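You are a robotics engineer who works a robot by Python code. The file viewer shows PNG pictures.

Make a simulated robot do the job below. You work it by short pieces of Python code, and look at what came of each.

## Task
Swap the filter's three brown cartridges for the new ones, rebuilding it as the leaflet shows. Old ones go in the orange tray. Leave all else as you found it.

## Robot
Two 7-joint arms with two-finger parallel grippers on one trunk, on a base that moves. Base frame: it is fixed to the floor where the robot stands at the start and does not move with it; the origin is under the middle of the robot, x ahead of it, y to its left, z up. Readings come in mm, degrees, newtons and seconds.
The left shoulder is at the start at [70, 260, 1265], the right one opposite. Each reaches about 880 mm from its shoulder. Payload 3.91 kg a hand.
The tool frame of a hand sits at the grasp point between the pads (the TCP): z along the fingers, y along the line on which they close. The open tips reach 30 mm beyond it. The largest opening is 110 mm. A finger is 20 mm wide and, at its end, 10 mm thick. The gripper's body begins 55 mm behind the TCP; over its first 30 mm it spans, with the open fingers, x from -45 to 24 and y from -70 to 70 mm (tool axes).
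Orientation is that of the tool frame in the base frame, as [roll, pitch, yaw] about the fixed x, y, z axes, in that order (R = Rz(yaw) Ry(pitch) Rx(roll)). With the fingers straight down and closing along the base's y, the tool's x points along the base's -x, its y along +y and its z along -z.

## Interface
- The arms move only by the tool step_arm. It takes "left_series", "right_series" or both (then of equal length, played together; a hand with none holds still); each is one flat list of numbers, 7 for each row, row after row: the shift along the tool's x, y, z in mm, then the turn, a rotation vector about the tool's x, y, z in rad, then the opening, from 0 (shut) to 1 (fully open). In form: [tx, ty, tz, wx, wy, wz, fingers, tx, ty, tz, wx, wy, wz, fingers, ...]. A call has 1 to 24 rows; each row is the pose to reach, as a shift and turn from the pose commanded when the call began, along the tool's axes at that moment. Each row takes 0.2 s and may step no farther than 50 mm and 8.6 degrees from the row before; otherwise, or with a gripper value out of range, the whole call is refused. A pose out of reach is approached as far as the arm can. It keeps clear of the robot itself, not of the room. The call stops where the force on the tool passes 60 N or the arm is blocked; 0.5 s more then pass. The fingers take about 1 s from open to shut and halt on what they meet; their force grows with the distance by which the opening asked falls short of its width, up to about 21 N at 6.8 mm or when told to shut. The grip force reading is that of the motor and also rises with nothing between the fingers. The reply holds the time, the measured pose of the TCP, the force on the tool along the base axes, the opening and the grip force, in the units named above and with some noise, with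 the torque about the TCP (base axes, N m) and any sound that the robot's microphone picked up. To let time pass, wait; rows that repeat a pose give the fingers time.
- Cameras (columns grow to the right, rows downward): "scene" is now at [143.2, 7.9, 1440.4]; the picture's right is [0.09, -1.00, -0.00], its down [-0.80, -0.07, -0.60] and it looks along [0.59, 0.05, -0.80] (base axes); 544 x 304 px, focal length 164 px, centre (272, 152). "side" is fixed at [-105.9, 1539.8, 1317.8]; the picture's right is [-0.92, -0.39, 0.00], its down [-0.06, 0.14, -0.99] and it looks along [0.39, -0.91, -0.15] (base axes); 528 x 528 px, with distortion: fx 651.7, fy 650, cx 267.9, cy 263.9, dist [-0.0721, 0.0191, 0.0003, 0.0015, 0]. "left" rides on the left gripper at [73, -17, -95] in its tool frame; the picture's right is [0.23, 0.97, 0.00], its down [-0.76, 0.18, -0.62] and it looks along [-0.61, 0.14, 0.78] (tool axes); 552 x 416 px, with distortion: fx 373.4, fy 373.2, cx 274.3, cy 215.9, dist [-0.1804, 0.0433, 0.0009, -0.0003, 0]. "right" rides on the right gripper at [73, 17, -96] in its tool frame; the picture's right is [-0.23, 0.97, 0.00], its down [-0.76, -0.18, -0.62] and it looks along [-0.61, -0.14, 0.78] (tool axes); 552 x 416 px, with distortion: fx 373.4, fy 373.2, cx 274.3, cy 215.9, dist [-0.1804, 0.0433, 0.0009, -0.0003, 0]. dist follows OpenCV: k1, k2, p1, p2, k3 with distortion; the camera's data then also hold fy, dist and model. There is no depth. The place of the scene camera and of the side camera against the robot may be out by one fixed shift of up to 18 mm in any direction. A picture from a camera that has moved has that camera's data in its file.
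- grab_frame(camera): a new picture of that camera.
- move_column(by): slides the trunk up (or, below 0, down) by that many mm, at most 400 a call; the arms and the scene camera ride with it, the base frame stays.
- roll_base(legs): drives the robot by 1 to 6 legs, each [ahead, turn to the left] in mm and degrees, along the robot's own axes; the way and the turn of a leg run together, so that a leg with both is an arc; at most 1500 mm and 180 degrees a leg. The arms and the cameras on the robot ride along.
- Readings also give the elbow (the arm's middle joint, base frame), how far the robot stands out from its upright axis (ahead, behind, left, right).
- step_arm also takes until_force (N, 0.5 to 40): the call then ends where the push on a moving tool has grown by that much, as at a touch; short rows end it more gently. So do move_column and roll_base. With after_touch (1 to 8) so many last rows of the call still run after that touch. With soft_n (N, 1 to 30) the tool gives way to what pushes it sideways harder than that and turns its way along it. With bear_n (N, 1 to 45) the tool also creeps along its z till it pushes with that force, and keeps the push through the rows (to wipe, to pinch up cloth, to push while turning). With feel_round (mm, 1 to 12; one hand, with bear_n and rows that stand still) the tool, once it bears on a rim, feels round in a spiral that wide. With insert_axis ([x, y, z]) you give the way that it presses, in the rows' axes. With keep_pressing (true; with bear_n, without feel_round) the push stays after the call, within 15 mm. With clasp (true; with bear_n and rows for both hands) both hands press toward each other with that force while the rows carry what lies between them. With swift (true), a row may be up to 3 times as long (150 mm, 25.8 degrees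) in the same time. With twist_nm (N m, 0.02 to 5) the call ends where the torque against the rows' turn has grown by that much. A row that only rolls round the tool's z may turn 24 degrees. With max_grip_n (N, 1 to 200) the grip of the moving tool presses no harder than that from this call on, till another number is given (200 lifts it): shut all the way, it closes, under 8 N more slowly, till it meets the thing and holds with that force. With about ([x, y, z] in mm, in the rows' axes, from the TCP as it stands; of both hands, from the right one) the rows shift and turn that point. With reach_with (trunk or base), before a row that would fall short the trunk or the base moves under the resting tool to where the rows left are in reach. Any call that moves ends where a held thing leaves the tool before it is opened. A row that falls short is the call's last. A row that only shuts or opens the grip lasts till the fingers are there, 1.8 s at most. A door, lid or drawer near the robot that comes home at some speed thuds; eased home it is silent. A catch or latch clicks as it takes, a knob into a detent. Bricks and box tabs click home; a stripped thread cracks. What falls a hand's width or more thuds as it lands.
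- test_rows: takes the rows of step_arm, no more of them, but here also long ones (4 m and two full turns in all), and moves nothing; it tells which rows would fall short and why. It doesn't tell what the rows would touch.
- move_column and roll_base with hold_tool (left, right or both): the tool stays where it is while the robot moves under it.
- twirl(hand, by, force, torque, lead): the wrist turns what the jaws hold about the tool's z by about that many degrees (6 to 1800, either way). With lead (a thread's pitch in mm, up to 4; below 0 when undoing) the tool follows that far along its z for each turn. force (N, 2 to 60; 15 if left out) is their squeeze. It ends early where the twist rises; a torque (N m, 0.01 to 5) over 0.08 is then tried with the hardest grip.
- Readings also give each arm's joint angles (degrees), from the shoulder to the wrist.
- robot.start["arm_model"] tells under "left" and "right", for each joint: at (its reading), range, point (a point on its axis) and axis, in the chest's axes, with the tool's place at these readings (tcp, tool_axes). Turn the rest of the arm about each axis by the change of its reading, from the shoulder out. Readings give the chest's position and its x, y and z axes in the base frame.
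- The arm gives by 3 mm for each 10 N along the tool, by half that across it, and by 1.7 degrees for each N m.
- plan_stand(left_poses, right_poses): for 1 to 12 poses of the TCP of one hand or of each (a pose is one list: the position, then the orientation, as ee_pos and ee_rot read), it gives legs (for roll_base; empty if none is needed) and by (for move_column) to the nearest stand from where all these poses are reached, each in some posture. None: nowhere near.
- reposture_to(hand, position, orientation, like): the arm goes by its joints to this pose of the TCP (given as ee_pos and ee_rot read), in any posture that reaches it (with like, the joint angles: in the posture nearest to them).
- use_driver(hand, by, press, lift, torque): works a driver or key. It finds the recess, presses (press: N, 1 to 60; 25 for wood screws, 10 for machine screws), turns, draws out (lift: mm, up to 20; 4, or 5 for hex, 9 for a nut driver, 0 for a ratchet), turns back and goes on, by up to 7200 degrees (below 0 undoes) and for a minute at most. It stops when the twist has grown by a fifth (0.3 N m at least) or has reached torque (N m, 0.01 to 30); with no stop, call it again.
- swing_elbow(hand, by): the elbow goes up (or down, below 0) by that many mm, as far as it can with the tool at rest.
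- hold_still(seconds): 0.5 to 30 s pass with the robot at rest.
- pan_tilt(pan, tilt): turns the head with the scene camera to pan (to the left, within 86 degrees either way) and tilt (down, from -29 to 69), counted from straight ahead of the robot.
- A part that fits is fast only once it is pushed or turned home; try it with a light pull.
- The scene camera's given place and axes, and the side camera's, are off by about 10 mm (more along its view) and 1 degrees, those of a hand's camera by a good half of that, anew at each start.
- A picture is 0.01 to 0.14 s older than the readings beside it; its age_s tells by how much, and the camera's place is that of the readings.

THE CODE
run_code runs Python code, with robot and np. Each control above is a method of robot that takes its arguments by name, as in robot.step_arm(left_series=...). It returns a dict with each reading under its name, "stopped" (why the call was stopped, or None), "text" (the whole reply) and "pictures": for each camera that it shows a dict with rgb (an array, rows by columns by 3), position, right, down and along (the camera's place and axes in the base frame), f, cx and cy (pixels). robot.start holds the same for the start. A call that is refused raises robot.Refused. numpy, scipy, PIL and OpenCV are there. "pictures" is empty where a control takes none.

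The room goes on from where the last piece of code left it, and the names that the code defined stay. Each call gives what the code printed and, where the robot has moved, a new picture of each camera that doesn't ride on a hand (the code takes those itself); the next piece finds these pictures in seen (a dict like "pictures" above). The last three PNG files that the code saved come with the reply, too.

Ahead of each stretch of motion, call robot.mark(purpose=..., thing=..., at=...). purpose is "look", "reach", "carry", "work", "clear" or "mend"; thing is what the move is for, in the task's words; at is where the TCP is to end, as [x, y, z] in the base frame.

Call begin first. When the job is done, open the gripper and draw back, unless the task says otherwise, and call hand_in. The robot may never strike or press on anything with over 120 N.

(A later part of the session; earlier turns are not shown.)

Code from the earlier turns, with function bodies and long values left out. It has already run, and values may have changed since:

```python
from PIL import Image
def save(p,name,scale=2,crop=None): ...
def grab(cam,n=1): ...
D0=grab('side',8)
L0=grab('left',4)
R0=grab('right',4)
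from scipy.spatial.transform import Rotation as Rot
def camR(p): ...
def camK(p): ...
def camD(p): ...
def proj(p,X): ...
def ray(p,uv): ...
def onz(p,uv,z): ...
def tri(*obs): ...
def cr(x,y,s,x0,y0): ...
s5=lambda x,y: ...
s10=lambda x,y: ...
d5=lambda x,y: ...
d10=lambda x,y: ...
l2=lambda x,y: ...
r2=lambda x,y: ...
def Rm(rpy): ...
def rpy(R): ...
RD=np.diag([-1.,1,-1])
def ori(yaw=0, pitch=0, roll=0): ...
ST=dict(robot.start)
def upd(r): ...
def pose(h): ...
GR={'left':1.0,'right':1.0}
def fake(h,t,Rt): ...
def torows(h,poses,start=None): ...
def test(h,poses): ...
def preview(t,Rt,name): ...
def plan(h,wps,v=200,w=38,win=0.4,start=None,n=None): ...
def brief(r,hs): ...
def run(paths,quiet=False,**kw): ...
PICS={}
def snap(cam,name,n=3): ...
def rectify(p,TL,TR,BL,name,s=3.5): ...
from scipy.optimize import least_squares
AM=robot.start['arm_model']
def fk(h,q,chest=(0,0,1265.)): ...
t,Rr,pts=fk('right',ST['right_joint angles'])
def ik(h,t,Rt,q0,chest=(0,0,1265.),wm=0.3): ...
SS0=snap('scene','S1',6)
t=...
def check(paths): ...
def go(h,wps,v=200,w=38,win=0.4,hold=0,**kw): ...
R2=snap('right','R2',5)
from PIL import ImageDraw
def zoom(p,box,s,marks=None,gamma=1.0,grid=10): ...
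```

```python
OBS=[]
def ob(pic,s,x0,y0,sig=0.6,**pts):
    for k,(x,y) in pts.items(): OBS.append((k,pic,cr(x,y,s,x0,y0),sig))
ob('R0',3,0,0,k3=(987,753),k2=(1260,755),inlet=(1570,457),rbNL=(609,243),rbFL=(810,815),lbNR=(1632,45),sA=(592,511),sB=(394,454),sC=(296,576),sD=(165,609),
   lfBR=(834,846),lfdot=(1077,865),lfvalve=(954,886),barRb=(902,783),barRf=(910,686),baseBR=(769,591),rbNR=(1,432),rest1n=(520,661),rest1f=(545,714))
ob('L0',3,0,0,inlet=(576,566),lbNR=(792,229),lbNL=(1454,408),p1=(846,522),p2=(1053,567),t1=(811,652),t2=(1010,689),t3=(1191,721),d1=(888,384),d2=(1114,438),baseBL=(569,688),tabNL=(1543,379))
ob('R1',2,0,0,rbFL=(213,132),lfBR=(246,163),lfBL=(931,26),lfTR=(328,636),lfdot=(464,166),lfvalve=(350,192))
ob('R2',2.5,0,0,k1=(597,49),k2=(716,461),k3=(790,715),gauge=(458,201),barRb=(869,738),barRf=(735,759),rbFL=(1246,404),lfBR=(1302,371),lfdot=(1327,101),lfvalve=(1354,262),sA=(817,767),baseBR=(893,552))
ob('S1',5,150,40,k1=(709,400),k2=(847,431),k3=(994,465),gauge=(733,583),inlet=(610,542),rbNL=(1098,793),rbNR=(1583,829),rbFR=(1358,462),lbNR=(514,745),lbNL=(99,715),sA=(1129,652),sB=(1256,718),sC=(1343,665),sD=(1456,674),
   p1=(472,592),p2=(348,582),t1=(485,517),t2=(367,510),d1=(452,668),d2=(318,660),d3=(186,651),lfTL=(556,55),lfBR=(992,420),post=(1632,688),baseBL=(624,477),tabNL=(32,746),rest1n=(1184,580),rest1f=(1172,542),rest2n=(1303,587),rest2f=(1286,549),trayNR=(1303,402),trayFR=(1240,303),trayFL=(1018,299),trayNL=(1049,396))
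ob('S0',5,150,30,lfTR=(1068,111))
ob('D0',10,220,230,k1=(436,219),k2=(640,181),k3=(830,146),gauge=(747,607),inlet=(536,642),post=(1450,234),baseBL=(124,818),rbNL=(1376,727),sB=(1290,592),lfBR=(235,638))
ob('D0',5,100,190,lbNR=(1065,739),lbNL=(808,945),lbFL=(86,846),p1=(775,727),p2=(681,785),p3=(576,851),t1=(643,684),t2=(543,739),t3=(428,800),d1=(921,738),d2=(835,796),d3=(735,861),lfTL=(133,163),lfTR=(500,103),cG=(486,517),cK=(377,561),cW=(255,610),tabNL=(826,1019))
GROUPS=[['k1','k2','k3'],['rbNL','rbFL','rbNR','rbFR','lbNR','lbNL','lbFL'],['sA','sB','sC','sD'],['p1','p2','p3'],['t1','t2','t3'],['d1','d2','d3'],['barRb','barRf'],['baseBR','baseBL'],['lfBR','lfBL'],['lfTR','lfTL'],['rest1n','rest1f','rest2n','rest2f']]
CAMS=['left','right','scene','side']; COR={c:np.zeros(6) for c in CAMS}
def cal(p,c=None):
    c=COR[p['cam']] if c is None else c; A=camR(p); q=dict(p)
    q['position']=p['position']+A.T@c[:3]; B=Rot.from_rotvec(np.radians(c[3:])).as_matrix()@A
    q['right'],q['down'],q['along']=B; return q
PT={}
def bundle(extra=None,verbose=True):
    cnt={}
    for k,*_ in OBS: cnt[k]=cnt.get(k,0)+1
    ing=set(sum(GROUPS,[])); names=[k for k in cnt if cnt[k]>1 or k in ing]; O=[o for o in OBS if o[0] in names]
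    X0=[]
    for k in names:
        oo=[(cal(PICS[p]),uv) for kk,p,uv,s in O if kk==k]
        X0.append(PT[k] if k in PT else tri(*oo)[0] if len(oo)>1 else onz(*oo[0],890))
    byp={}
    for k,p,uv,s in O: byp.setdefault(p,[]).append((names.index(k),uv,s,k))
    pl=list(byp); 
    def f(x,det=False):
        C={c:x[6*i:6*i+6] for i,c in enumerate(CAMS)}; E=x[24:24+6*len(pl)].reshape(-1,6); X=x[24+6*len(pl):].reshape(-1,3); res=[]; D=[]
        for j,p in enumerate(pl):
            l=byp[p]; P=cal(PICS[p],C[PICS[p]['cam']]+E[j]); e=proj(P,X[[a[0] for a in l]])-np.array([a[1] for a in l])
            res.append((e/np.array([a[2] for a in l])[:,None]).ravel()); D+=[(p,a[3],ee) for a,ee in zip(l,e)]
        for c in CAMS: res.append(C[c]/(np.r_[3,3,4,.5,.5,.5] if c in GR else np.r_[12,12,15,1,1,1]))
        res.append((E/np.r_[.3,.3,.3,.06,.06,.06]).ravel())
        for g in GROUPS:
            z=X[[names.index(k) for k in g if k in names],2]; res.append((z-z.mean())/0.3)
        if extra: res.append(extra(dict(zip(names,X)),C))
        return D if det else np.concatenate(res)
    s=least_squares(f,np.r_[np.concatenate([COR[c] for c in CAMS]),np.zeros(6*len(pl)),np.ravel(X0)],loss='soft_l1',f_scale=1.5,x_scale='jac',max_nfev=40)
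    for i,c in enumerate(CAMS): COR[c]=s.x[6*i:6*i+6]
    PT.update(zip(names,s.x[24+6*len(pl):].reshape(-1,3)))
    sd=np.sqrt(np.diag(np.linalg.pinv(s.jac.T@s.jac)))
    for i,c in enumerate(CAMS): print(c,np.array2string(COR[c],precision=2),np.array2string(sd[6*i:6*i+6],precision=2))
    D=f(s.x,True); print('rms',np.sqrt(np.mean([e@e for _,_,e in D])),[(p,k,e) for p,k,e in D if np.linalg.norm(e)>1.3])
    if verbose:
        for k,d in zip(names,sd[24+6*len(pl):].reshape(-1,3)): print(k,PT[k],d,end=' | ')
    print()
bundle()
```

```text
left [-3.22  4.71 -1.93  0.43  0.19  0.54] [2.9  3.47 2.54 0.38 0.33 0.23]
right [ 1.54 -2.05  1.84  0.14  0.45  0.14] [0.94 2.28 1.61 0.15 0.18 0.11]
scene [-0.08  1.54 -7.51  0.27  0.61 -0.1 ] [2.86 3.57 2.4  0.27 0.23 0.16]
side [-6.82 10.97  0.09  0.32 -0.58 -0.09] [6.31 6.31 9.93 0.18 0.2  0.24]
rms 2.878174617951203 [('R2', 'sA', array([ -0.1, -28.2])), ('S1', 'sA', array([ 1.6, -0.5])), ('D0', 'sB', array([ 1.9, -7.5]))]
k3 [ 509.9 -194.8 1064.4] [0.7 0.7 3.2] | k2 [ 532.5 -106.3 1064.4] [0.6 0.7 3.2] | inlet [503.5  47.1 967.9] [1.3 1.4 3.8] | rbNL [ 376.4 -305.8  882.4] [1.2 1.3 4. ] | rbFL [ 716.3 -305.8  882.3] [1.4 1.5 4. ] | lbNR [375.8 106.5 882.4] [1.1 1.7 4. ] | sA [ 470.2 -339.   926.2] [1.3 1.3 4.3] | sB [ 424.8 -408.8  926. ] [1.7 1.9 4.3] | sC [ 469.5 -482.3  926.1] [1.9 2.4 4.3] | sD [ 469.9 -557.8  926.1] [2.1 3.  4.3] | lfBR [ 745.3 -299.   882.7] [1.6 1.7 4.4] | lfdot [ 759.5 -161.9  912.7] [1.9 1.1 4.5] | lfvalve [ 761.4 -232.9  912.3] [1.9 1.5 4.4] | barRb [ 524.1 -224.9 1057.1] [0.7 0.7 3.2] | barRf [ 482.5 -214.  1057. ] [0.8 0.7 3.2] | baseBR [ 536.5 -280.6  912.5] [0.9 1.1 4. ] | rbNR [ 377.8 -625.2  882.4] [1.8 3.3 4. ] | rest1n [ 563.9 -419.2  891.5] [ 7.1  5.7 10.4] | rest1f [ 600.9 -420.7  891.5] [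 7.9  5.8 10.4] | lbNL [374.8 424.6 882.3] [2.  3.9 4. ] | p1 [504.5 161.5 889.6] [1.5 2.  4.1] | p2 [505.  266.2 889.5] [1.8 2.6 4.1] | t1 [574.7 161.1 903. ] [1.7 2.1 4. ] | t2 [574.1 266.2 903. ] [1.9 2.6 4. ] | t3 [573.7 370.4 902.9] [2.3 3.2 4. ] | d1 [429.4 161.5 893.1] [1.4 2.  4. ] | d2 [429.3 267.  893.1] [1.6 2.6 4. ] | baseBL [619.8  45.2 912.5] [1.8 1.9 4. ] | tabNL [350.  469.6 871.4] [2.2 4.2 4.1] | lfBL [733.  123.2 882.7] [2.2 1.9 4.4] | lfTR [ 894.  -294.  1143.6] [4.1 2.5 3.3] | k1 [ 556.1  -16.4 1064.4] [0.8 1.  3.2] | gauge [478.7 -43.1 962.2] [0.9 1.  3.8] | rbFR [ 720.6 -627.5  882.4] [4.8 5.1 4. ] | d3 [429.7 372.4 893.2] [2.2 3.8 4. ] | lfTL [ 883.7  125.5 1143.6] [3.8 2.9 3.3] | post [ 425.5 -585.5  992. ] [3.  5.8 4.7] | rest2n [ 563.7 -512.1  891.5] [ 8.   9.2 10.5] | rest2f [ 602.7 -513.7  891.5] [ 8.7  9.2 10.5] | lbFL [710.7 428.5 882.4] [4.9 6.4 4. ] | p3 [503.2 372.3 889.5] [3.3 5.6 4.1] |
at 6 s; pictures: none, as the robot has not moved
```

```python
OBS=[o for o in OBS if (o[0],o[1]) not in (('sA','R2'),('sB','D0'))]
for k in ('sA','sB','sC','sD'): PT.pop(k)
bundle()
print(proj(cal(D0),[PT[k] for k in ('sA','sB','sC','sD')])*10-[2200,2300], proj(cal(R2),[PT[k] for k in ('sA','sB','sC','sD')])*2.5)
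t,Rt=R2['tool']; w=R2['w']/2
fing=[t+Rt@np.array([x,s*w,z]) for s in(-1,1) for x in (-10,10) for z in (30,0,-30)]
zoom(R2,(0,0,552,416),2.8,[proj(cal(R2),x) for x in fing],gamma=0.7,grid=0).save('a.png')
for k in ('cG','cK','cW'): print(k,onz(cal(D0),[o[2] for o in OBS if o[0]==k][0],972))
```

```text
left [-2.72  4.24 -1.59  0.52  0.2   0.53] [2.8  3.41 2.53 0.38 0.32 0.23]
right [ 1.   -2.9   1.47  0.29  0.36  0.13] [0.92 2.38 1.62 0.15 0.17 0.11]
scene [-0.01  3.65 -6.27  0.08  0.68 -0.18] [2.72 3.52 2.37 0.26 0.22 0.16]
side [-4.37 11.47  2.94  0.32 -0.5  -0.35] [6.18 6.31 9.98 0.18 0.2  0.23]
rms 0.26574377055005 []
k3 [ 509.8 -194.8 1064.3] [0.7 0.7 3.3] | k2 [ 532.4 -106.1 1064.2] [0.6 0.7 3.3] | inlet [503.7  47.6 967.8] [1.3 1.4 3.9] | rbNL [ 376.7 -305.5  882.3] [1.2 1.3 4.1] | rbFL [ 716.9 -306.   882.2] [1.4 1.4 4.1] | lbNR [376.  106.9 882.3] [1.1 1.7 4.1] | sA [ 487.4 -350.4  895.6] [4.5 3.5 8.8] | sB [ 437.8 -426.4  895.6] [3.7 4.9 8.8] | sC [ 486.4 -505.5  895.6] [4.6 6.4 8.8] | sD [ 486.9 -586.5  895.6] [4.6 7.9 8.8] | lfBR [ 745.5 -298.7  883.3] [1.6 1.6 4.4] | lfdot [ 759.3 -161.6  913.6] [1.9 1.1 4.5] | lfvalve [ 761.3 -232.6  913.1] [1.9 1.4 4.4] | barRb [ 524.  -224.9 1057.2] [0.7 0.7 3.3] | barRf [ 482.4 -214.1 1057.1] [0.7 0.7 3.3] | baseBR [ 536.6 -280.6  913. ] [0.9 1.1 4.1] | rbNR [ 378.  -624.2  882.3] [1.8 3.2 4.1] | rest1n [ 570.3 -423.7  883.2] [ 7.2  5.9 10.7] | rest1f [ 608.  -425.2  883.2] [ 8.1  5.9 10.7] | lbNL [375.2 424.9 882.3] [2.  3.9 4.1] | p1 [504.6 161.9 889.8] [1.5 2.1 4.1] | p2 [505.2 266.4 889.8] [1.7 2.6 4.1] | t1 [574.6 161.5 903.6] [1.7 2.1 4.1] | t2 [574.1 266.4 903.6] [1.9 2.6 4.1] | t3 [573.7 370.4 903.6] [2.3 3.3 4.1] | d1 [429.7 161.9 893.2] [1.4 2.1 4.1] | d2 [429.6 267.4 893.2] [1.6 2.7 4.1] | baseBL [619.8  45.8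 913. ] [1.8 1.9 4.1] | tabNL [350.4 469.7 871.6] [2.2 4.3 4.2] | lfBL [732.8 123.  883.3] [2.2 1.9 4.5] | lfTR [ 892.7 -293.4 1144.4] [4.1 2.5 3.3] | k1 [ 556.   -16.  1064.3] [0.8 1.1 3.3] | gauge [478.6 -43.  961.9] [0.9 1.1 3.9] | rbFR [ 719.3 -624.9  882.3] [4.8 5.  4.1] | d3 [430.  372.5 893.3] [2.2 3.8 4.1] | lfTL [ 882.6  125.3 1144.4] [3.7 2.9 3.3] | post [ 425.5 -584.1  990.2] [3.  5.7 4.8] | rest2n [ 569.  -517.3  883.2] [ 8.1  9.3 10.7] | rest2f [ 608.6 -518.9  883.2] [ 8.8  9.4 10.7] | lbFL [713.7 424.1 882.3] [4.9 6.4 4.1] | p3 [503.7 371.6 889.8] [3.3 5.6 4.2] | 
[[1059.2  623.2]
 [1281.   589.2]
 [1202.9  534.5]
 [1267.7  492.6]] [[847.1 652.8]
 [818.7 758.8]
 [937.2 801.2]
 [973.8 859.4]]
cG [678.3 125.7 972. ]
cK [677.2 235.  972. ]
cW [676.5 342.4 972. ]
at 6 s; pictures: a.png
```

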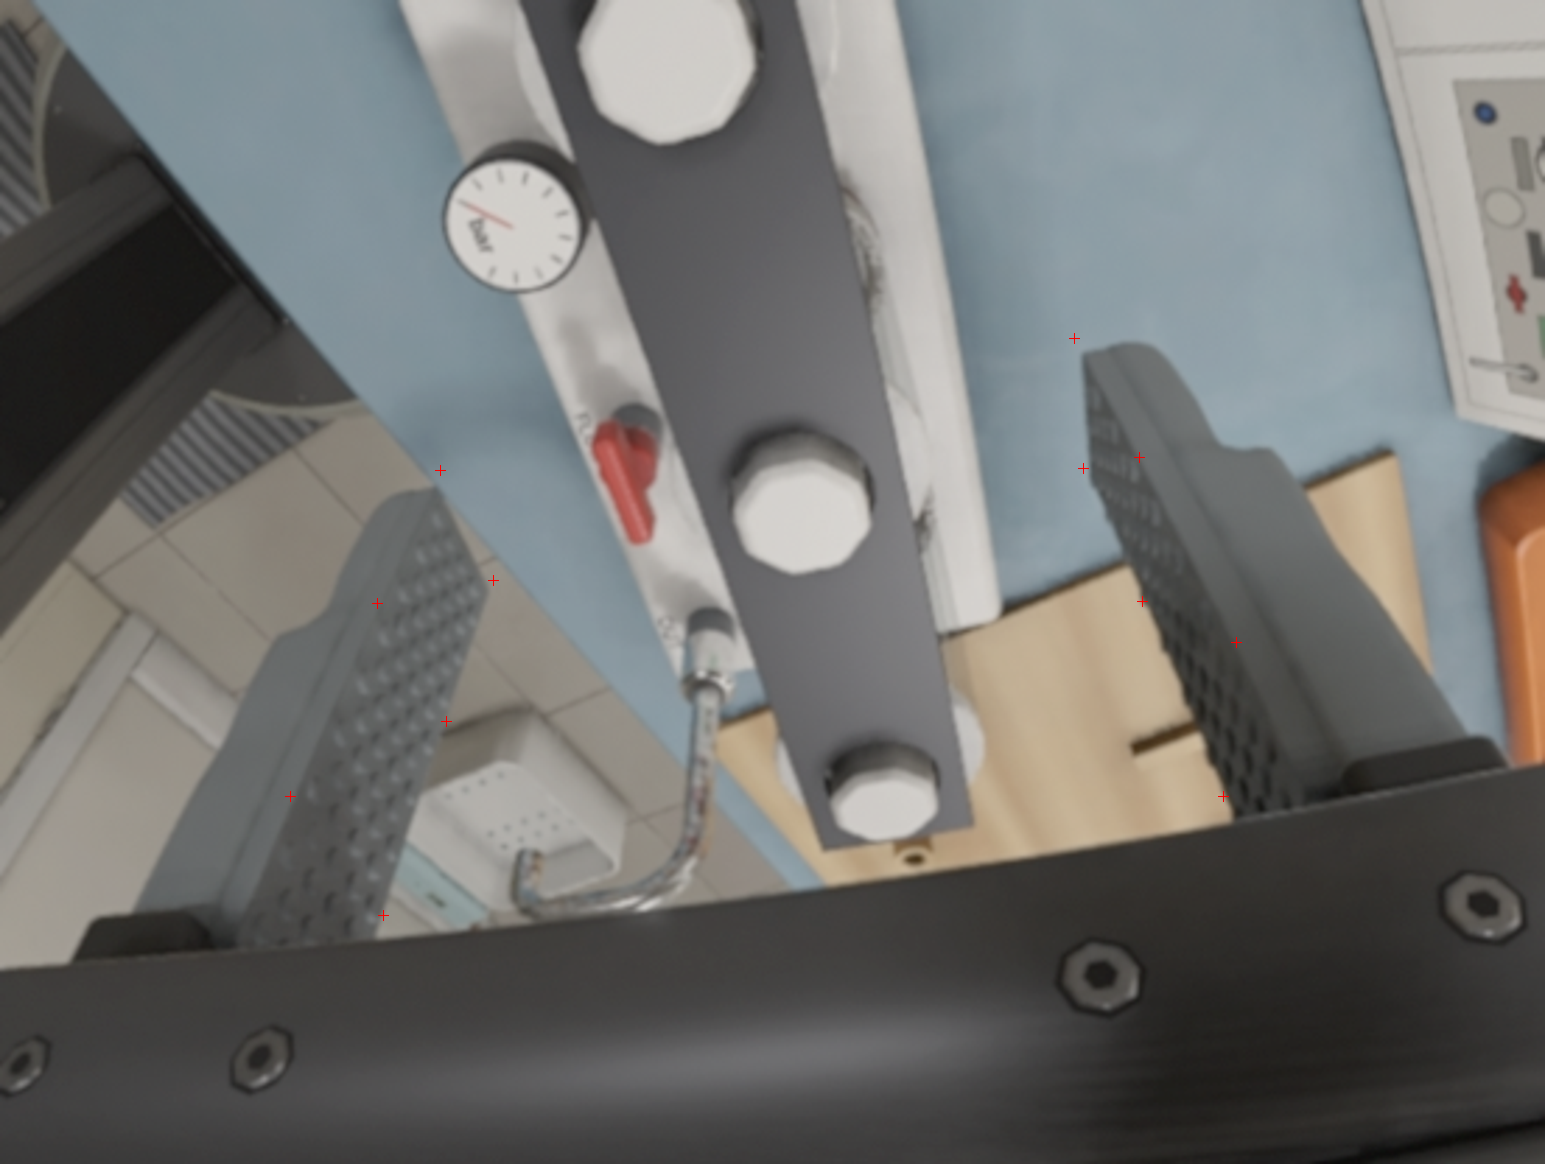

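```python
ob('R2',2.5,0,0,sB=(817,767)); ob('D0',10,220,230,sB=(1290,592),sC=(1207,532),sD=(1272,487))
FO=[('R2',2.8,10,-1,(438,487)),('R2',2.8,-10,-1,(488,594)),('R2',2.8,10,1,(1082,354)),('R2',2.8,-10,1,(1090,481)),
    ('R0',3,10,-1,(396,541)),('R0',3,-10,-1,(455,648)),('R0',3,10,1,(1250,363)),('R0',3,-10,1,(1253,495)),
    ('L0',3,10,-1,(467,278)),('L0',3,-10,-1,(461,410)),('L0',3,10,1,(1304,469)),('L0',3,-10,1,(1240,577))]
def fres(C,zt,dw=0):
    out=[]
    for p,s,x,sy,uv in FO:
        P=PICS[p]; t,Rt=P['tool']; out.append(proj(cal(P,C[P['cam']]),t+Rt@np.array([x,sy*(P['w']/2+dw),zt]))[0]-cr(*uv,s,0,0))
    return np.array(out)
for zt in (26,28,30):
    print('ZT',zt); bundle(lambda X,C:fres(C,zt).ravel()/1.0,False); print(fres(COR,zt).T, PT['k1'],PT['k2'],PT['k3'],PT['barRb'],PT['rbNL'])
```

```text
ZT 26
left [-8.33  7.02 -1.08  0.32 -0.32  0.34] [0.68 0.69 0.59 0.19 0.21 0.18]
right [ 1.86 -2.64  0.41  0.33  0.47  0.09] [0.53 0.35 0.7  0.12 0.13 0.09]
scene [-0.24  1.78 -7.59  0.16  0.64 -0.23] [2.32 2.99 1.84 0.26 0.2  0.14]
side [-8.57 10.53  2.62  0.3  -0.63 -0.24] [4.91 5.07 7.55 0.17 0.16 0.22]
rms 0.28478271216630036 []

[[-2.3 -0.6 -2.6 -2.1  1.2  2.5  4.   3.5  0.7 -0.6 -0.3 -0.3]
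 [-0.9  0.3 -1.2  0.1 -1.1  1.6 -0.7  2.5 -1.8  2.5 -1.2  1.7]] [ 556.6  -15.9 1065.3] [ 532.8 -106.  1065.2] [ 510.  -194.7 1065.3] [ 524.2 -224.8 1058.2] [ 376.4 -305.4  883.7]
ZT 28
left [-8.44  5.71  0.45  0.35 -0.36  0.33] [0.69 0.69 0.59 0.19 0.21 0.18]
right [ 1.93 -3.8   1.62  0.32  0.48  0.08] [0.54 0.35 0.71 0.12 0.14 0.09]
scene [-0.5   2.7  -6.36  0.17  0.64 -0.24] [2.33 2.99 1.85 0.26 0.2  0.14]
side [-8.98 12.03  1.58  0.32 -0.64 -0.23] [4.93 5.11 7.55 0.17 0.16 0.22]
rms 0.2838680938485085 []

[[-2.1 -0.4 -3.1 -2.6  1.4  2.6  3.5  3.1  0.7 -0.6 -0.3 -0.3]
 [-0.9  0.3 -1.1  0.1 -1.1  1.5 -0.7  2.4 -1.8  2.5 -1.3  1.7]] [ 556.8  -15.7 1063.4] [ 532.9 -105.9 1063.3] [ 510.1 -194.7 1063.4] [ 524.3 -224.8 1056.3] [ 376.3 -305.3  881.8]
ZT 30
left [-8.55  4.41  1.98  0.37 -0.39  0.32] [0.69 0.69 0.59 0.19 0.22 0.18]
right [ 2.   -4.96  2.83  0.3   0.49  0.07] [0.54 0.35 0.71 0.12 0.14 0.09]
scene [-0.76  3.61 -5.12  0.18  0.64 -0.24] [2.33 3.   1.85 0.26 0.2  0.14]
side [-9.36 13.56  0.57  0.33 -0.65 -0.22] [4.95 5.15 7.56 0.17 0.17 0.22]
rms 0.2840750485203208 []

[[-2.  -0.3 -3.5 -3.   1.7  2.8  3.   2.6  0.8 -0.5 -0.4 -0.4]
 [-0.9  0.2 -1.   0.1 -1.1  1.4 -0.6  2.4 -1.8  2.5 -1.3  1.6]] [ 556.9  -15.6 1061.6] [ 533.1 -105.8 1061.5] [ 510.2 -194.6 1061.6] [ 524.4 -224.8 1054.4] [ 376.3 -305.3  879.8]
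at 6 s; pictures: none, as the robot has not moved
```

```python
np.set_printoptions(precision=2)
for n in ('R0','R1','R2','L0'):
    P=PICS[n]; t,Rt=P['tool']; print(n,Rt.T@(P['position']-t),(camR(P)@Rt)[2]*100)
for i in range(6):
    g=robot.grab_frame(camera='right'); p=g['pictures']['right']; print(p['position'],p['along']*100,list(g.keys()) if i==0 else '')
print(fk('right',ST['right_joint angles'],ST['chest position'])[0],ST['right_ee_pos'])
```

```text
R0 [ 71.9   16.3  -95.52] [-60.87 -14.44  78.02]
R1 [ 72.35  16.25 -95.98] [-60.59 -14.1   78.3 ]
R2 [ 71.16  17.34 -96.87] [-60.49 -13.83  78.42]
L0 [ 71.07 -17.23 -97.11] [-60.77  14.01  78.17]
[ 583.6    1.5 1247.4] [-29.65 -54.48 -78.44] ['stopped', 'text', 'taken', 'pictures']
[ 583.6    1.5 1247.4] [-29.65 -54.48 -78.44] 
[ 583.6    1.5 1247.4] [-29.65 -54.48 -78.44] 
[ 583.6    1.5 1247.4] [-29.65 -54.48 -78.44] 
[ 583.6    1.5 1247.4] [-29.65 -54.48 -78.44] 
[ 583.6    1.5 1247.4] [-29.65 -54.48 -78.44] 
[ 546.7   -62.99 1151.24] [547.7, -62.3, 1150.5]
at 6 s; pictures: none, as the robot has not moved
```

```python
def nominal(h):
    s=1 if h=='right' else -1
    al=np.array([-.607,-.141*s,.782]); al/=np.linalg.norm(al); ri=np.array([-.141*s,.607,0]); ri/=np.linalg.norm(ri)
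    return np.array([72.,17*s,-96]),np.array([ri,np.cross(al,ri),al])
MOUNT={h:nominal(h) for h in GR}; print(MOUNT)
for P in PICS.values(): P.setdefault('given',(P['position'].copy(),camR(P)))
def setsrc(P,src):
    if P['cam'] not in GR: return
    if src=='A': P['position'],A=P['given']
    else: t,Rt=P['tool']; c,M=MOUNT[P['cam']]; P['position']=t+Rt@c; A=M@Rt.T
    P['right'],P['down'],P['along']=A
def toolcam(h,C=None):
    p=fake(h,np.zeros(3),np.eye(3)); p['cam']=h; return cal(p,None if C is None else C[h])
def fres(C,zt,dw=0):
    return np.array([proj(toolcam(PICS[p]['cam'],C),[x,sy*(PICS[p]['w']/2+dw),zt])[0]-cr(*uv,s,0,0) for p,s,x,sy,uv in FO])
for src in 'BA':
    for P in PICS.values(): setsrc(P,src)
    print('SRC',src); bundle(lambda X,C:fres(C,29).ravel()/1.0,False); print(fres(COR,29).T, PT['k1'],PT['k2'],PT['k3'],PT['barRb'],PT['barRf'],PT['rbNL'])
```

```text
{'left': (array([ 72., -17., -96.]), array([[ 0.23,  0.97,  0.  ],
       [-0.76,  0.18, -0.62],
       [-0.61,  0.14,  0.78]])), 'right': (array([ 72.,  17., -96.]), array([[-0.23,  0.97,  0.  ],
       [-0.76, -0.18, -0.62],
       [-0.61, -0.14,  0.78]]))}
SRC B
left [-9.37  6.25  0.92  0.46 -0.47  0.39] [0.69 0.69 0.59 0.19 0.22 0.18]
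right [ 2.02 -3.58  2.3   0.18  0.55 -0.03] [0.4  0.37 0.42 0.13 0.13 0.09]
scene [-0.65  1.79 -5.74  0.27  0.72 -0.31] [2.26 2.96 1.79 0.26 0.2  0.14]
side [-11.13  10.63   5.49   0.36  -0.72  -0.14] [4.91 5.13 7.52 0.17 0.17 0.23]
rms 0.2896621699840606 []

[[ 0.09  1.75 -0.52 -0.08 -0.39  0.75 -0.24 -0.26  0.72 -0.59 -0.36 -0.34]
 [-0.54  0.59 -0.89  0.34 -1.13  1.43 -1.04  1.98 -1.64  2.74 -1.41  1.5 ]] [ 556.33  -15.27 1063.45] [ 532.44 -104.76 1063.4 ] [ 509.5  -193.25 1063.43] [ 523.51 -223.3  1056.22] [ 482.01 -212.46 1056.11] [ 375.38 -303.05  883.06]
SRC A
left [-9.22  6.84  0.99  0.21 -0.41  0.35] [0.68 0.67 0.58 0.18 0.21 0.18]
right [ 1.86 -3.83  2.46  0.29  0.47  0.08] [0.38 0.35 0.41 0.12 0.12 0.09]
scene [ 0.24  2.61 -5.6   0.19  0.68 -0.23] [2.25 2.98 1.77 0.26 0.19 0.14]
side [-8.37 12.09  3.76  0.32 -0.62 -0.22] [4.74 5.11 7.42 0.17 0.16 0.22]
rms 0.2778409008688427 []

[[-0.11  1.51 -0.25  0.03 -0.65  0.46  0.07 -0.12  0.71 -0.59 -0.38 -0.26]
 [-0.86  0.33 -0.75  0.49 -1.49  1.12 -0.84  2.19 -1.47  2.96 -1.44  1.61]] [ 556.68  -16.07 1063.08] [ 532.91 -106.01 1063.02] [ 510.15 -194.66 1063.07] [ 524.29 -224.74 1055.91] [ 482.66 -213.88 1055.8 ] [ 376.57 -305.15  881.75]
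at 6 s; pictures: none, as the robot has not moved
```

```python
np.set_printoptions(precision=1)
for P in PICS.values(): setsrc(P,'B')
bundle(lambda X,C:fres(C,29).ravel()/1.0,False)
def snap(cam,name,n=3):
    p=grab(cam,n); p['cam']=cam; p['given']=(p['position'].copy(),camR(p))
    if cam in GR: p['tool']=pose(cam); p['w']=ST[cam+'_grip_width']; setsrc(p,'B')
    PICS[name]=p; return p
mid=(PT['k1']+PT['k2'])/2; d=PT['k1']-PT['k3']; YF=-np.degrees(np.arctan2(d[0],d[1])); print(mid,YF)
BARG=np.array([mid[0],mid[1],1076.])
robot.mark(purpose='reach',thing='black bar on the filter',at=BARG.tolist())
r=go('right',[(BARG+[0,0,30],ori(YF-90),0.55),(BARG,None,0.55,90)],v=130,hold=1)
R3=snap('right','R3'); 
t,Rt=pose('right')
for k in('k1','k2'): print(k,Rt.T@(PT[k]-t))
zoom(R3,(0,0,552,416),2.5,[proj(cal(R3),PT[k]) for k in('k1','k2','k3')],gamma=0.7,grid=0).save('a.png')
```

```text
left [-9.37  6.25  0.92  0.46 -0.47  0.39] [0.69 0.69 0.59 0.19 0.22 0.18]
right [ 2.02 -3.58  2.3   0.18  0.55 -0.03] [0.4  0.37 0.42 0.13 0.13 0.09]
scene [-0.65  1.79 -5.74  0.27  0.72 -0.31] [2.26 2.96 1.79 0.26 0.2  0.14]
side [-11.13  10.63   5.49   0.36  -0.72  -0.14] [4.91 5.13 7.52 0.17 0.17 0.23]
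rms 0.28966211722501684 []

[ 544.4  -60.  1063.4] -14.741981130114016
right pos [ 544.3  -59.6 1076.8] rpy [   0.1   -0.1 -104.9] F [-0.1, 0.2, -0.8] M [0.02, 0.01, 0.02] w 61.1 gf 0.1 q [116.5, 3.3, -120.3, 89.3, -61.7, 26.7, -79.6]
  t 8.0 chest z 1265.4 stopped: None ["right joints allow a turn about the tool's z of: [260.0, -100.0]"]
k1 [46.   0.2 13.3]
k2 [-46.7   0.1  13.5]
at 8 s; pictures: scene, side, a.png
```

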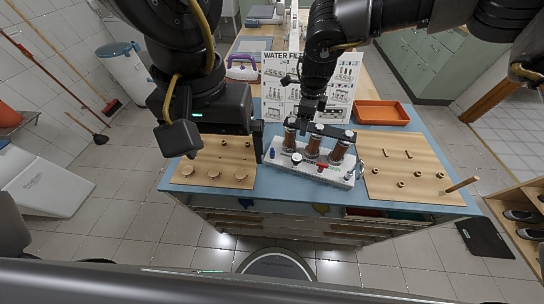

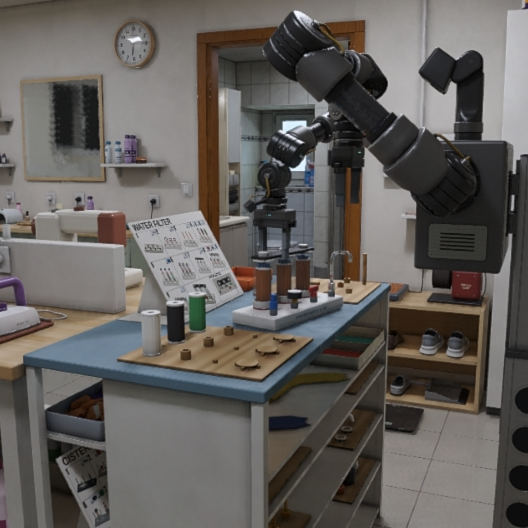

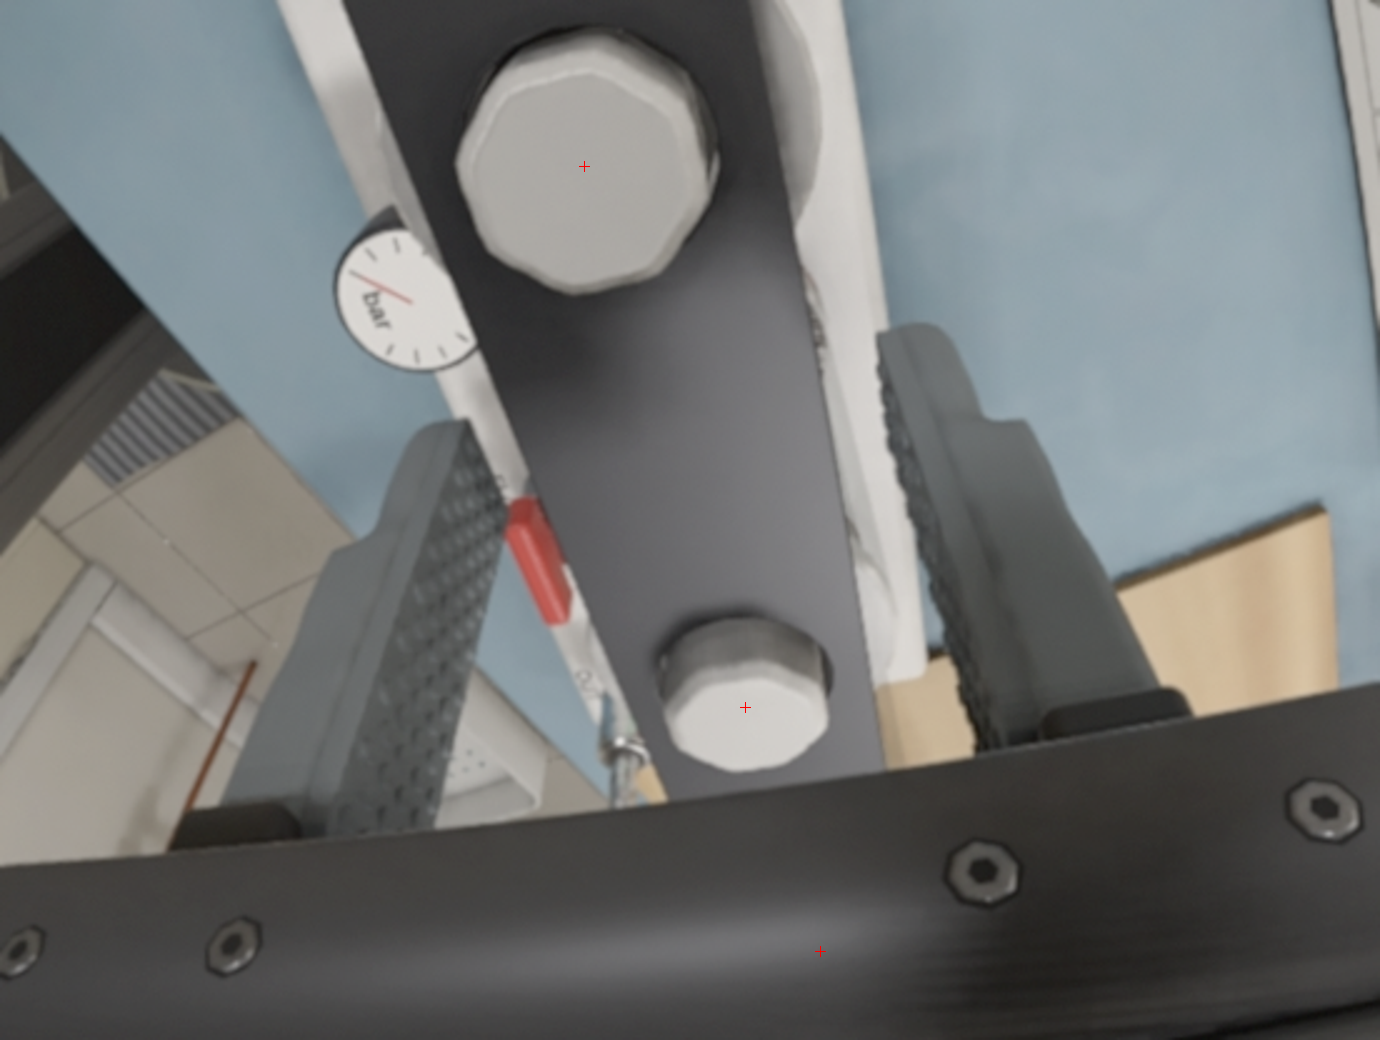

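```python
CMD={h:pose(h) for h in GR}
def torows(h,poses,start=None):
    t0,R0_=start if start else CMD[h]; out=[]
    for t,Rr,g in poses:
        out+=list(R0_.T@(np.array(t,float)-t0))+list(Rot.from_matrix(R0_.T@Rr).as_rotvec())+[float(np.clip(g,0,1))]
    return [float(x) for x in out]
LOG=[]
def run(paths,quiet=False,**kw):
    N=max(len(p) for p in paths.values()); paths={h:p+[p[-1]]*(N-len(p)) for h,p in paths.items()}
    nch=int(np.ceil(N/24)); b=np.linspace(0,N,nch+1).round().astype(int)
    for i in range(nch):
        r=upd(robot.step_arm(**{h+'_series':torows(h,p[b[i]:b[i+1]]) for h,p in paths.items()},**kw)); LOG.append(r)
        bad=bool(r['stopped']) or 'out of reach' in r['text']
        for h,p in paths.items():
            t,Rr,g=p[b[i+1]-1]; GR[h]=g; tm,Rmm=pose(h); F=np.array(r[h+'_wrist_force'])
            if bad or any(k in kw for k in('bear_n','soft_n')):
                Ft=Rmm.T@F; CMD[h]=(tm-Rmm@(Ft*[.15,.15,.3]),Rmm)
            elif np.linalg.norm(F)<2.5 and np.linalg.norm(tm-t)<3:
                CMD[h]=(t+.35*(tm-t),Rot.from_matrix([Rr,Rmm]).mean([.65,.35]).as_matrix())
            else: CMD[h]=(np.array(t),Rr)
        if bad: break
    if not quiet or bad: brief(r,paths.keys())
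    return r
def go(h,wps,v=200,w=38,win=0.4,hold=0,**kw):
    p=plan(h,wps,v,w,win,start=CMD[h]); c=check({h:p})
    if not c.startswith('every row is in reach'): raise RuntimeError(c)
    return run({h:p+[p[-1]]*hold},**kw)
def grip(h,g,n=1,**kw):
    t,Rr=CMD[h]; return run({h:[(t,Rr,g)]*n},**kw)
def brief(r,hs):
    for h in hs:
        t,Rr=pose(h); E=Rr@RD.T; e=Rot.from_matrix(E).as_euler('xyz',degrees=True)
        print(h,'pos',t,'rpy',e,'F',r[h+'_wrist_force'],'M',r[h+'_moment'],'w',r[h+'_grip_width'],'gf',r[h+'_grasp_force'],'q',np.round(r[h+'_joint angles']).astype(int))
    extra=[l for l in r['text'].split('\n') if not l.startswith(('t:','left_','right_','trunk travel','robot x','stands out','chest','head pan')) and 'joints allow' not in l]
    print('   t',r['t'],'cz',r['chest position'][2],'stopped:',r['stopped'],extra if extra else '')
r=grip('right',0,3)
BAR0=CMD['right']; R4=snap('right','R4')
robot.mark(purpose='work',thing='black bar: pull it off the housings',at=(BARG+[0,0,20]).tolist())
t,Rr=CMD['right']
r=go('right',[(t+[0,0,3],None,0)],v=15,win=0.2,hold=2)
R5=snap('right','R5')
Image.fromarray(np.hstack([np.array(zoom(p,(100,0,450,350),2.2,gamma=0.7,grid=0)) for p in (R4,R5)])).save('a.png')
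```

```text
right pos [ 544.3  -59.6 1076.5] rpy [   0.     0.  -104.9] F [0.1, 0.0, 0.2] M [0.04, 0.0, 0.0] w 43.1 gf 21.5 q [ 116    3 -120   89  -62   27  -80]
   t 9.2 cz 1265.4 stopped: None 
right pos [ 543.9  -59.7 1079.4] rpy [   0.     0.  -104.9] F [0.5, 0.3, -0.8] M [0.06, -0.04, 0.01] w 43.1 gf 20.7 q [ 117    3 -120   89  -62   27  -80]
   t 10.2 cz 1265.4 stopped: None
at 10 s; pictures: scene, side, a.png
```

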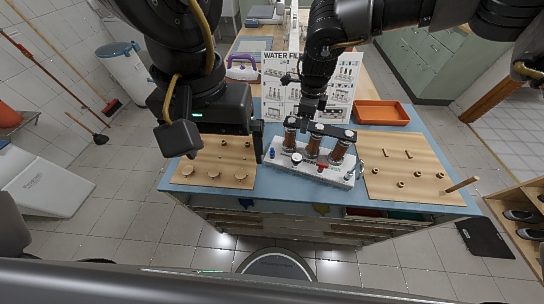

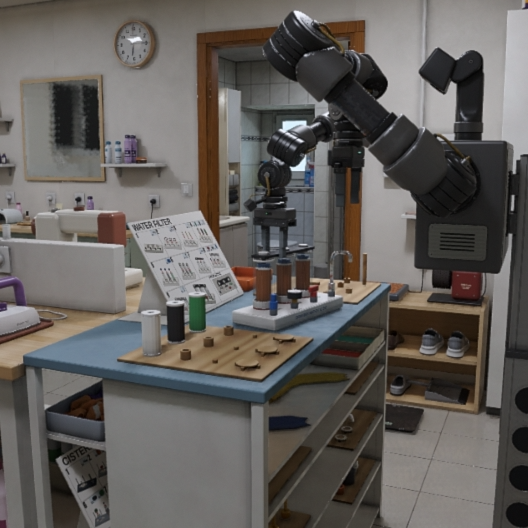

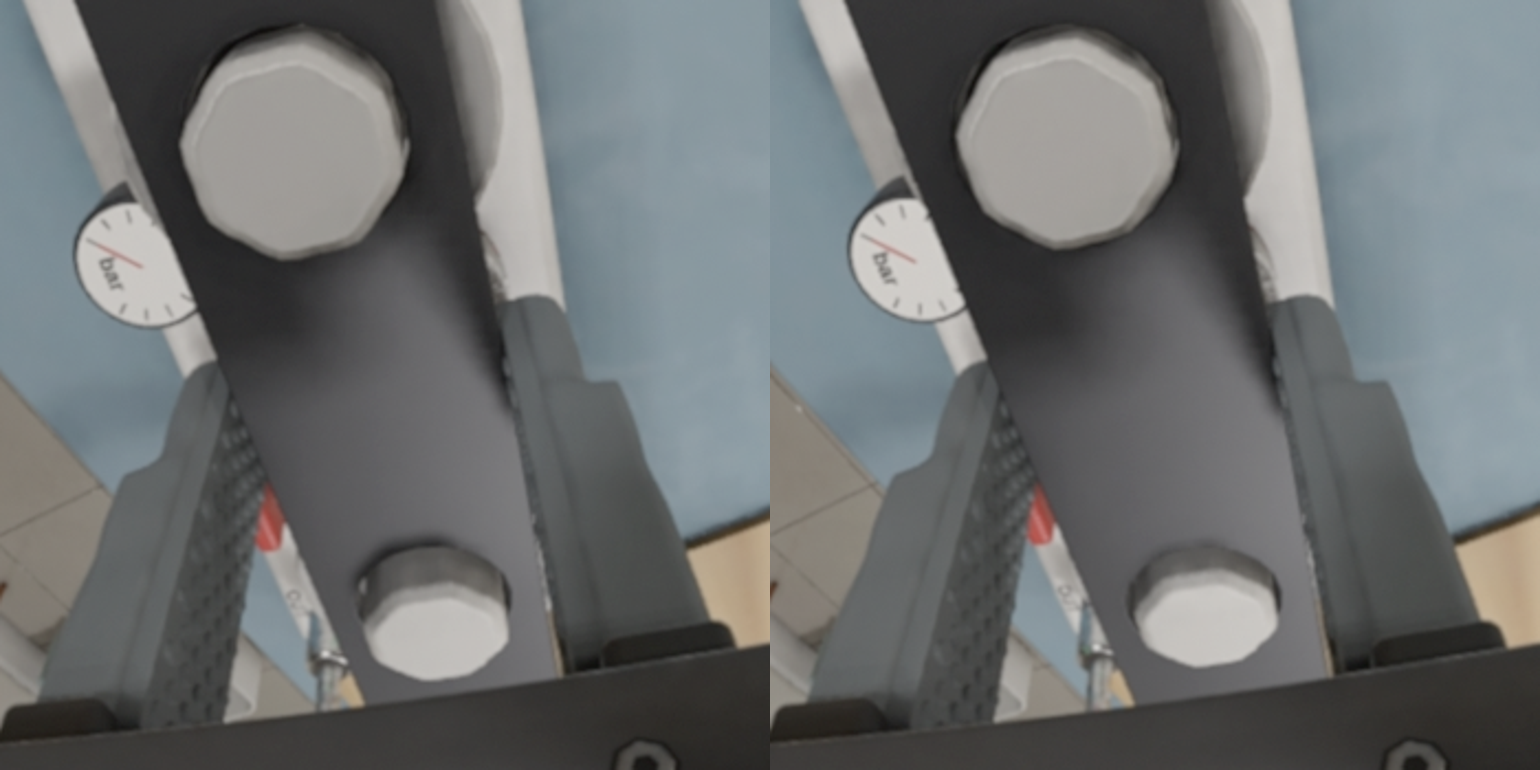

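```python
for k in ('rest1n','rest1f','rest2n','rest2f'):
    print(k,[onz(cal(PICS[p]),uv,891) for kk,p,uv,s in OBS if kk==k])
BARP=np.array([584,-391,891+25.])
robot.mark(purpose='carry',thing='black bar to its rests',at=BARP.tolist())
t,Rr=CMD['right']
r=go('right',[(t+[0,0,16],None,0,40),(t+[0,0,50],None,0,120),([584,-391,1120],ori(-90),0),([584,-391,965],None,0)],v=220,hold=1)
R6=snap('right','R6'); zoom(R6,(0,0,552,416),2.5,[proj(cal(R6),[*PT[k][:2],891]) for k in('rest1n','rest1f','rest2n','rest2f')],gamma=0.8,grid=0).save('a.png')
for h,t,yaw,pit in (('left',[532,-105,1200],75,0),('left',[532,-105,1040],75,0),('left',[532,-105,1040],120,0),('left',[532,-105,1040],165,0),('left',[556,-15,1200],75,0),('left',[510,-193,1120],75,-25),('left',[510,-193,1010],75,-25),('left',[510,-193,1010],75,-15),('left',[670,160,965],90,0),('left',[670,265,965],90,0),('left',[670,370,965],90,0),('left',[670,370,965],130,0),('left',[670,160,965],130,-25),
     ('right',[775,-385,975],-190,-30),('right',[775,-445,975],-195,-30),('right',[775,-505,975],-199,-30),('right',[775,-505,975],-199,-40),('right',[510,-193,1010],-105,-35),('right',[556,-15,1120],-105,-35)):
    q0=np.array([110,5,-120,80,-60,25,-80]) 
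    q,e,m=ik(h,np.array(t,float),ori(yaw,pit),q0); print(' ',h,t,yaw,pit,q.round(),'err %.1f margin %.0f'%(e,m))
```

```text
rest1n [array([ 560.6, -416. ,  891. ]), array([ 560.5, -414.7,  891. ])]
rest1f [array([ 597. , -417.4,  891. ]), array([ 599.9, -417.2,  891. ])]
rest2n [array([ 560.8, -507.2,  891. ])]
rest2f [array([ 599.6, -508.8,  891. ])]
right pos [ 582.6 -391.3  965. ] rpy [ -0.1   0.  -90.2] F [-0.5, -0.3, 0.1] M [0.0, -0.02, -0.03] w 43.1 gf 20.1 q [ 103   38 -126   80  -65   15 -138]
   t 14.1 cz 1265.5 stopped: None 
  left [532, -105, 1200] 75 0 [ 132.  -23. -129.   63.  -52.   59. -102.] err 2.4 margin 0
  left [532, -105, 1040] 75 0 [ 109.  -21. -119.   62.  -65.   32. -109.] err 0.0 margin 2
  left [532, -105, 1040] 120 0 [ 109.  -21. -119.   62.  -66.   32.  -64.] err 0.0 margin 2
  left [532, -105, 1040] 165 0 [ 108.  -21. -118.   62.  -66.   31.  -20.] err 0.0 margin 2
  left [556, -15, 1200] 75 0 [ 129.  -11. -125.   70.  -63.   50. -114.] err 0.0 margin 12
  left [510, -193, 1120] 75 -25 [ 110.  -15. -105.   64.  -52.   34. -101.] err 0.0 margin 8
  left [510, -193, 1010] 75 -25 [  95.  -16. -105.   62.  -54.   22. -109.] err 0.0 margin 7
  left [510, -193, 1010] 75 -15 [  98.  -23. -107.   54.  -63.   24. -112.] err 2.9 margin 0
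  left [670, 160, 965] 90 0 [  97.    2. -128.   48.  -65.   30. -130.] err 0.0 margin 19
  left [670, 265, 965] 90 0 [  98.   14. -128.   53.  -65.   27. -138.] err 0.0 margin 19
  left [670, 370, 965] 90 0 [  98.   21. -132.   48.  -64.   31. -149.] err 0.0 margin 15
  left [670, 370, 965] 130 0 [  96.   22. -127.   45.  -68.   28. -113.] err 0.0 margin 16
  left [670, 160, 965] 130 -25 [  90.   26. -105.   76.  -51.    3.  -88.] err 0.0 margin 33
  right [775, -385, 975] -190 -30 [  89.   28. -104.   46.  -52.   -6.  -60.] err 0.0 margin 32
  right [775, -445, 975] -195 -30 [  89.   29. -107.   38.  -51.   -1.  -61.] err 0.0 margin 33
  right [775, -505, 975] -199 -30 [  88.   26. -115.   24.  -48.   11.  -62.] err 0.0 margin 22
  right [775, -505, 975] -199 -40 [  86.   38. -103.   47.  -41.  -12.  -62.] err 0.0 margin 43
  right [510, -193, 1010] -105 -35 [  90.   50.  -98.  114.  -49.    4. -101.] err 0.0 margin 30
  right [556, -15, 1120] -105 -35 [103.  23. -96. 100. -52.   8. -82.] err 0.0 margin 32
at 14 s; pictures: scene, side, a.png
```

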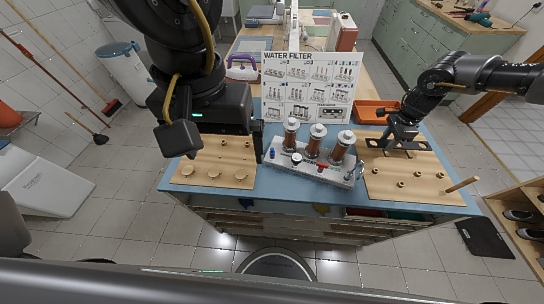

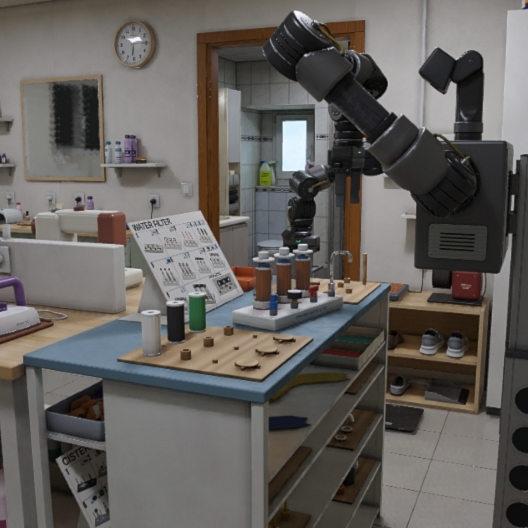

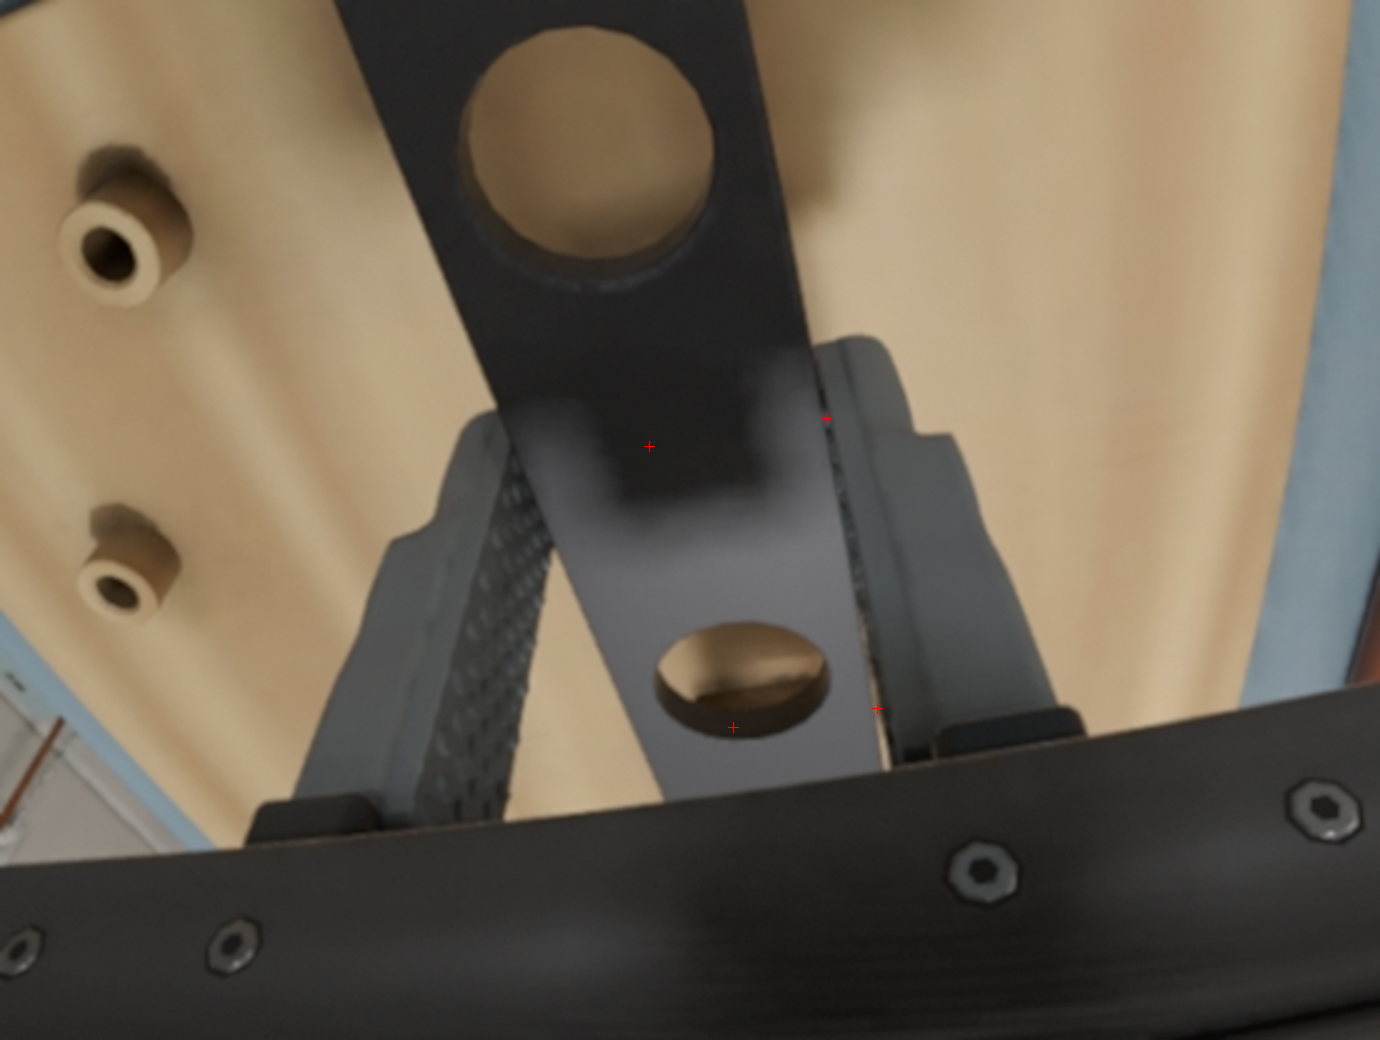

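```python
def touch(h,target,f=3,v=15,g=None,**kw):
    t,Rr=CMD[h]; target=np.array(target,float); n=int(np.clip(np.ceil(np.linalg.norm(target-t)/(v*.2)),1,24))
    return run({h:[(t+(target-t)*(i+1)/n,Rr,GR[h] if g is None else g) for i in range(n)]},until_force=f,**kw)
robot.mark(purpose='carry',thing='black bar to its rests',at=[580,-389,916])
r=go('right',[([580,-389,923],ori(-90),0)],v=110)
r=touch('right',[580,-389,910],2.5,10)
R7=snap('right','R7'); D1=snap('side','D1',8)
zoom(R7,(0,0,552,416),2,gamma=0.8,grid=0).save('a.png'); zoom(D1,(240,235,340,325),14,gamma=.8).save('b.png')
```

```text
right pos [ 582.4 -388.8  922.6] rpy [ -0.1  -0.2 -89.7] F [0.0, -1.2, 1.5] M [-0.07, -0.04, -0.03] w 43.1 gf 21.5 q [  98   38 -126   79  -61   12 -138]
   t 15.2 cz 1265.5 stopped: None 
right pos [ 582.5 -388.3  922.6] rpy [ -0.1  -0.1 -89.7] F [0.3, -0.4, 1.2] M [0.0, -0.01, -0.02] w 43.1 gf 21.2 q [  98   38 -126   79  -61   12 -138]
   t 16.1 cz 1265.4 stopped: stopped in row 2 (right hand): the force on the tool changed by as much as was asked; the commanded pose now lies on the row's line, as far along as the tool got ["stopped in row 2 (right hand): the force on the tool changed by as much as was asked; the commanded pose now lies on the row's line, as far along as the tool got"]
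at 16 s; pictures: scene, side, a.png, b.png
```

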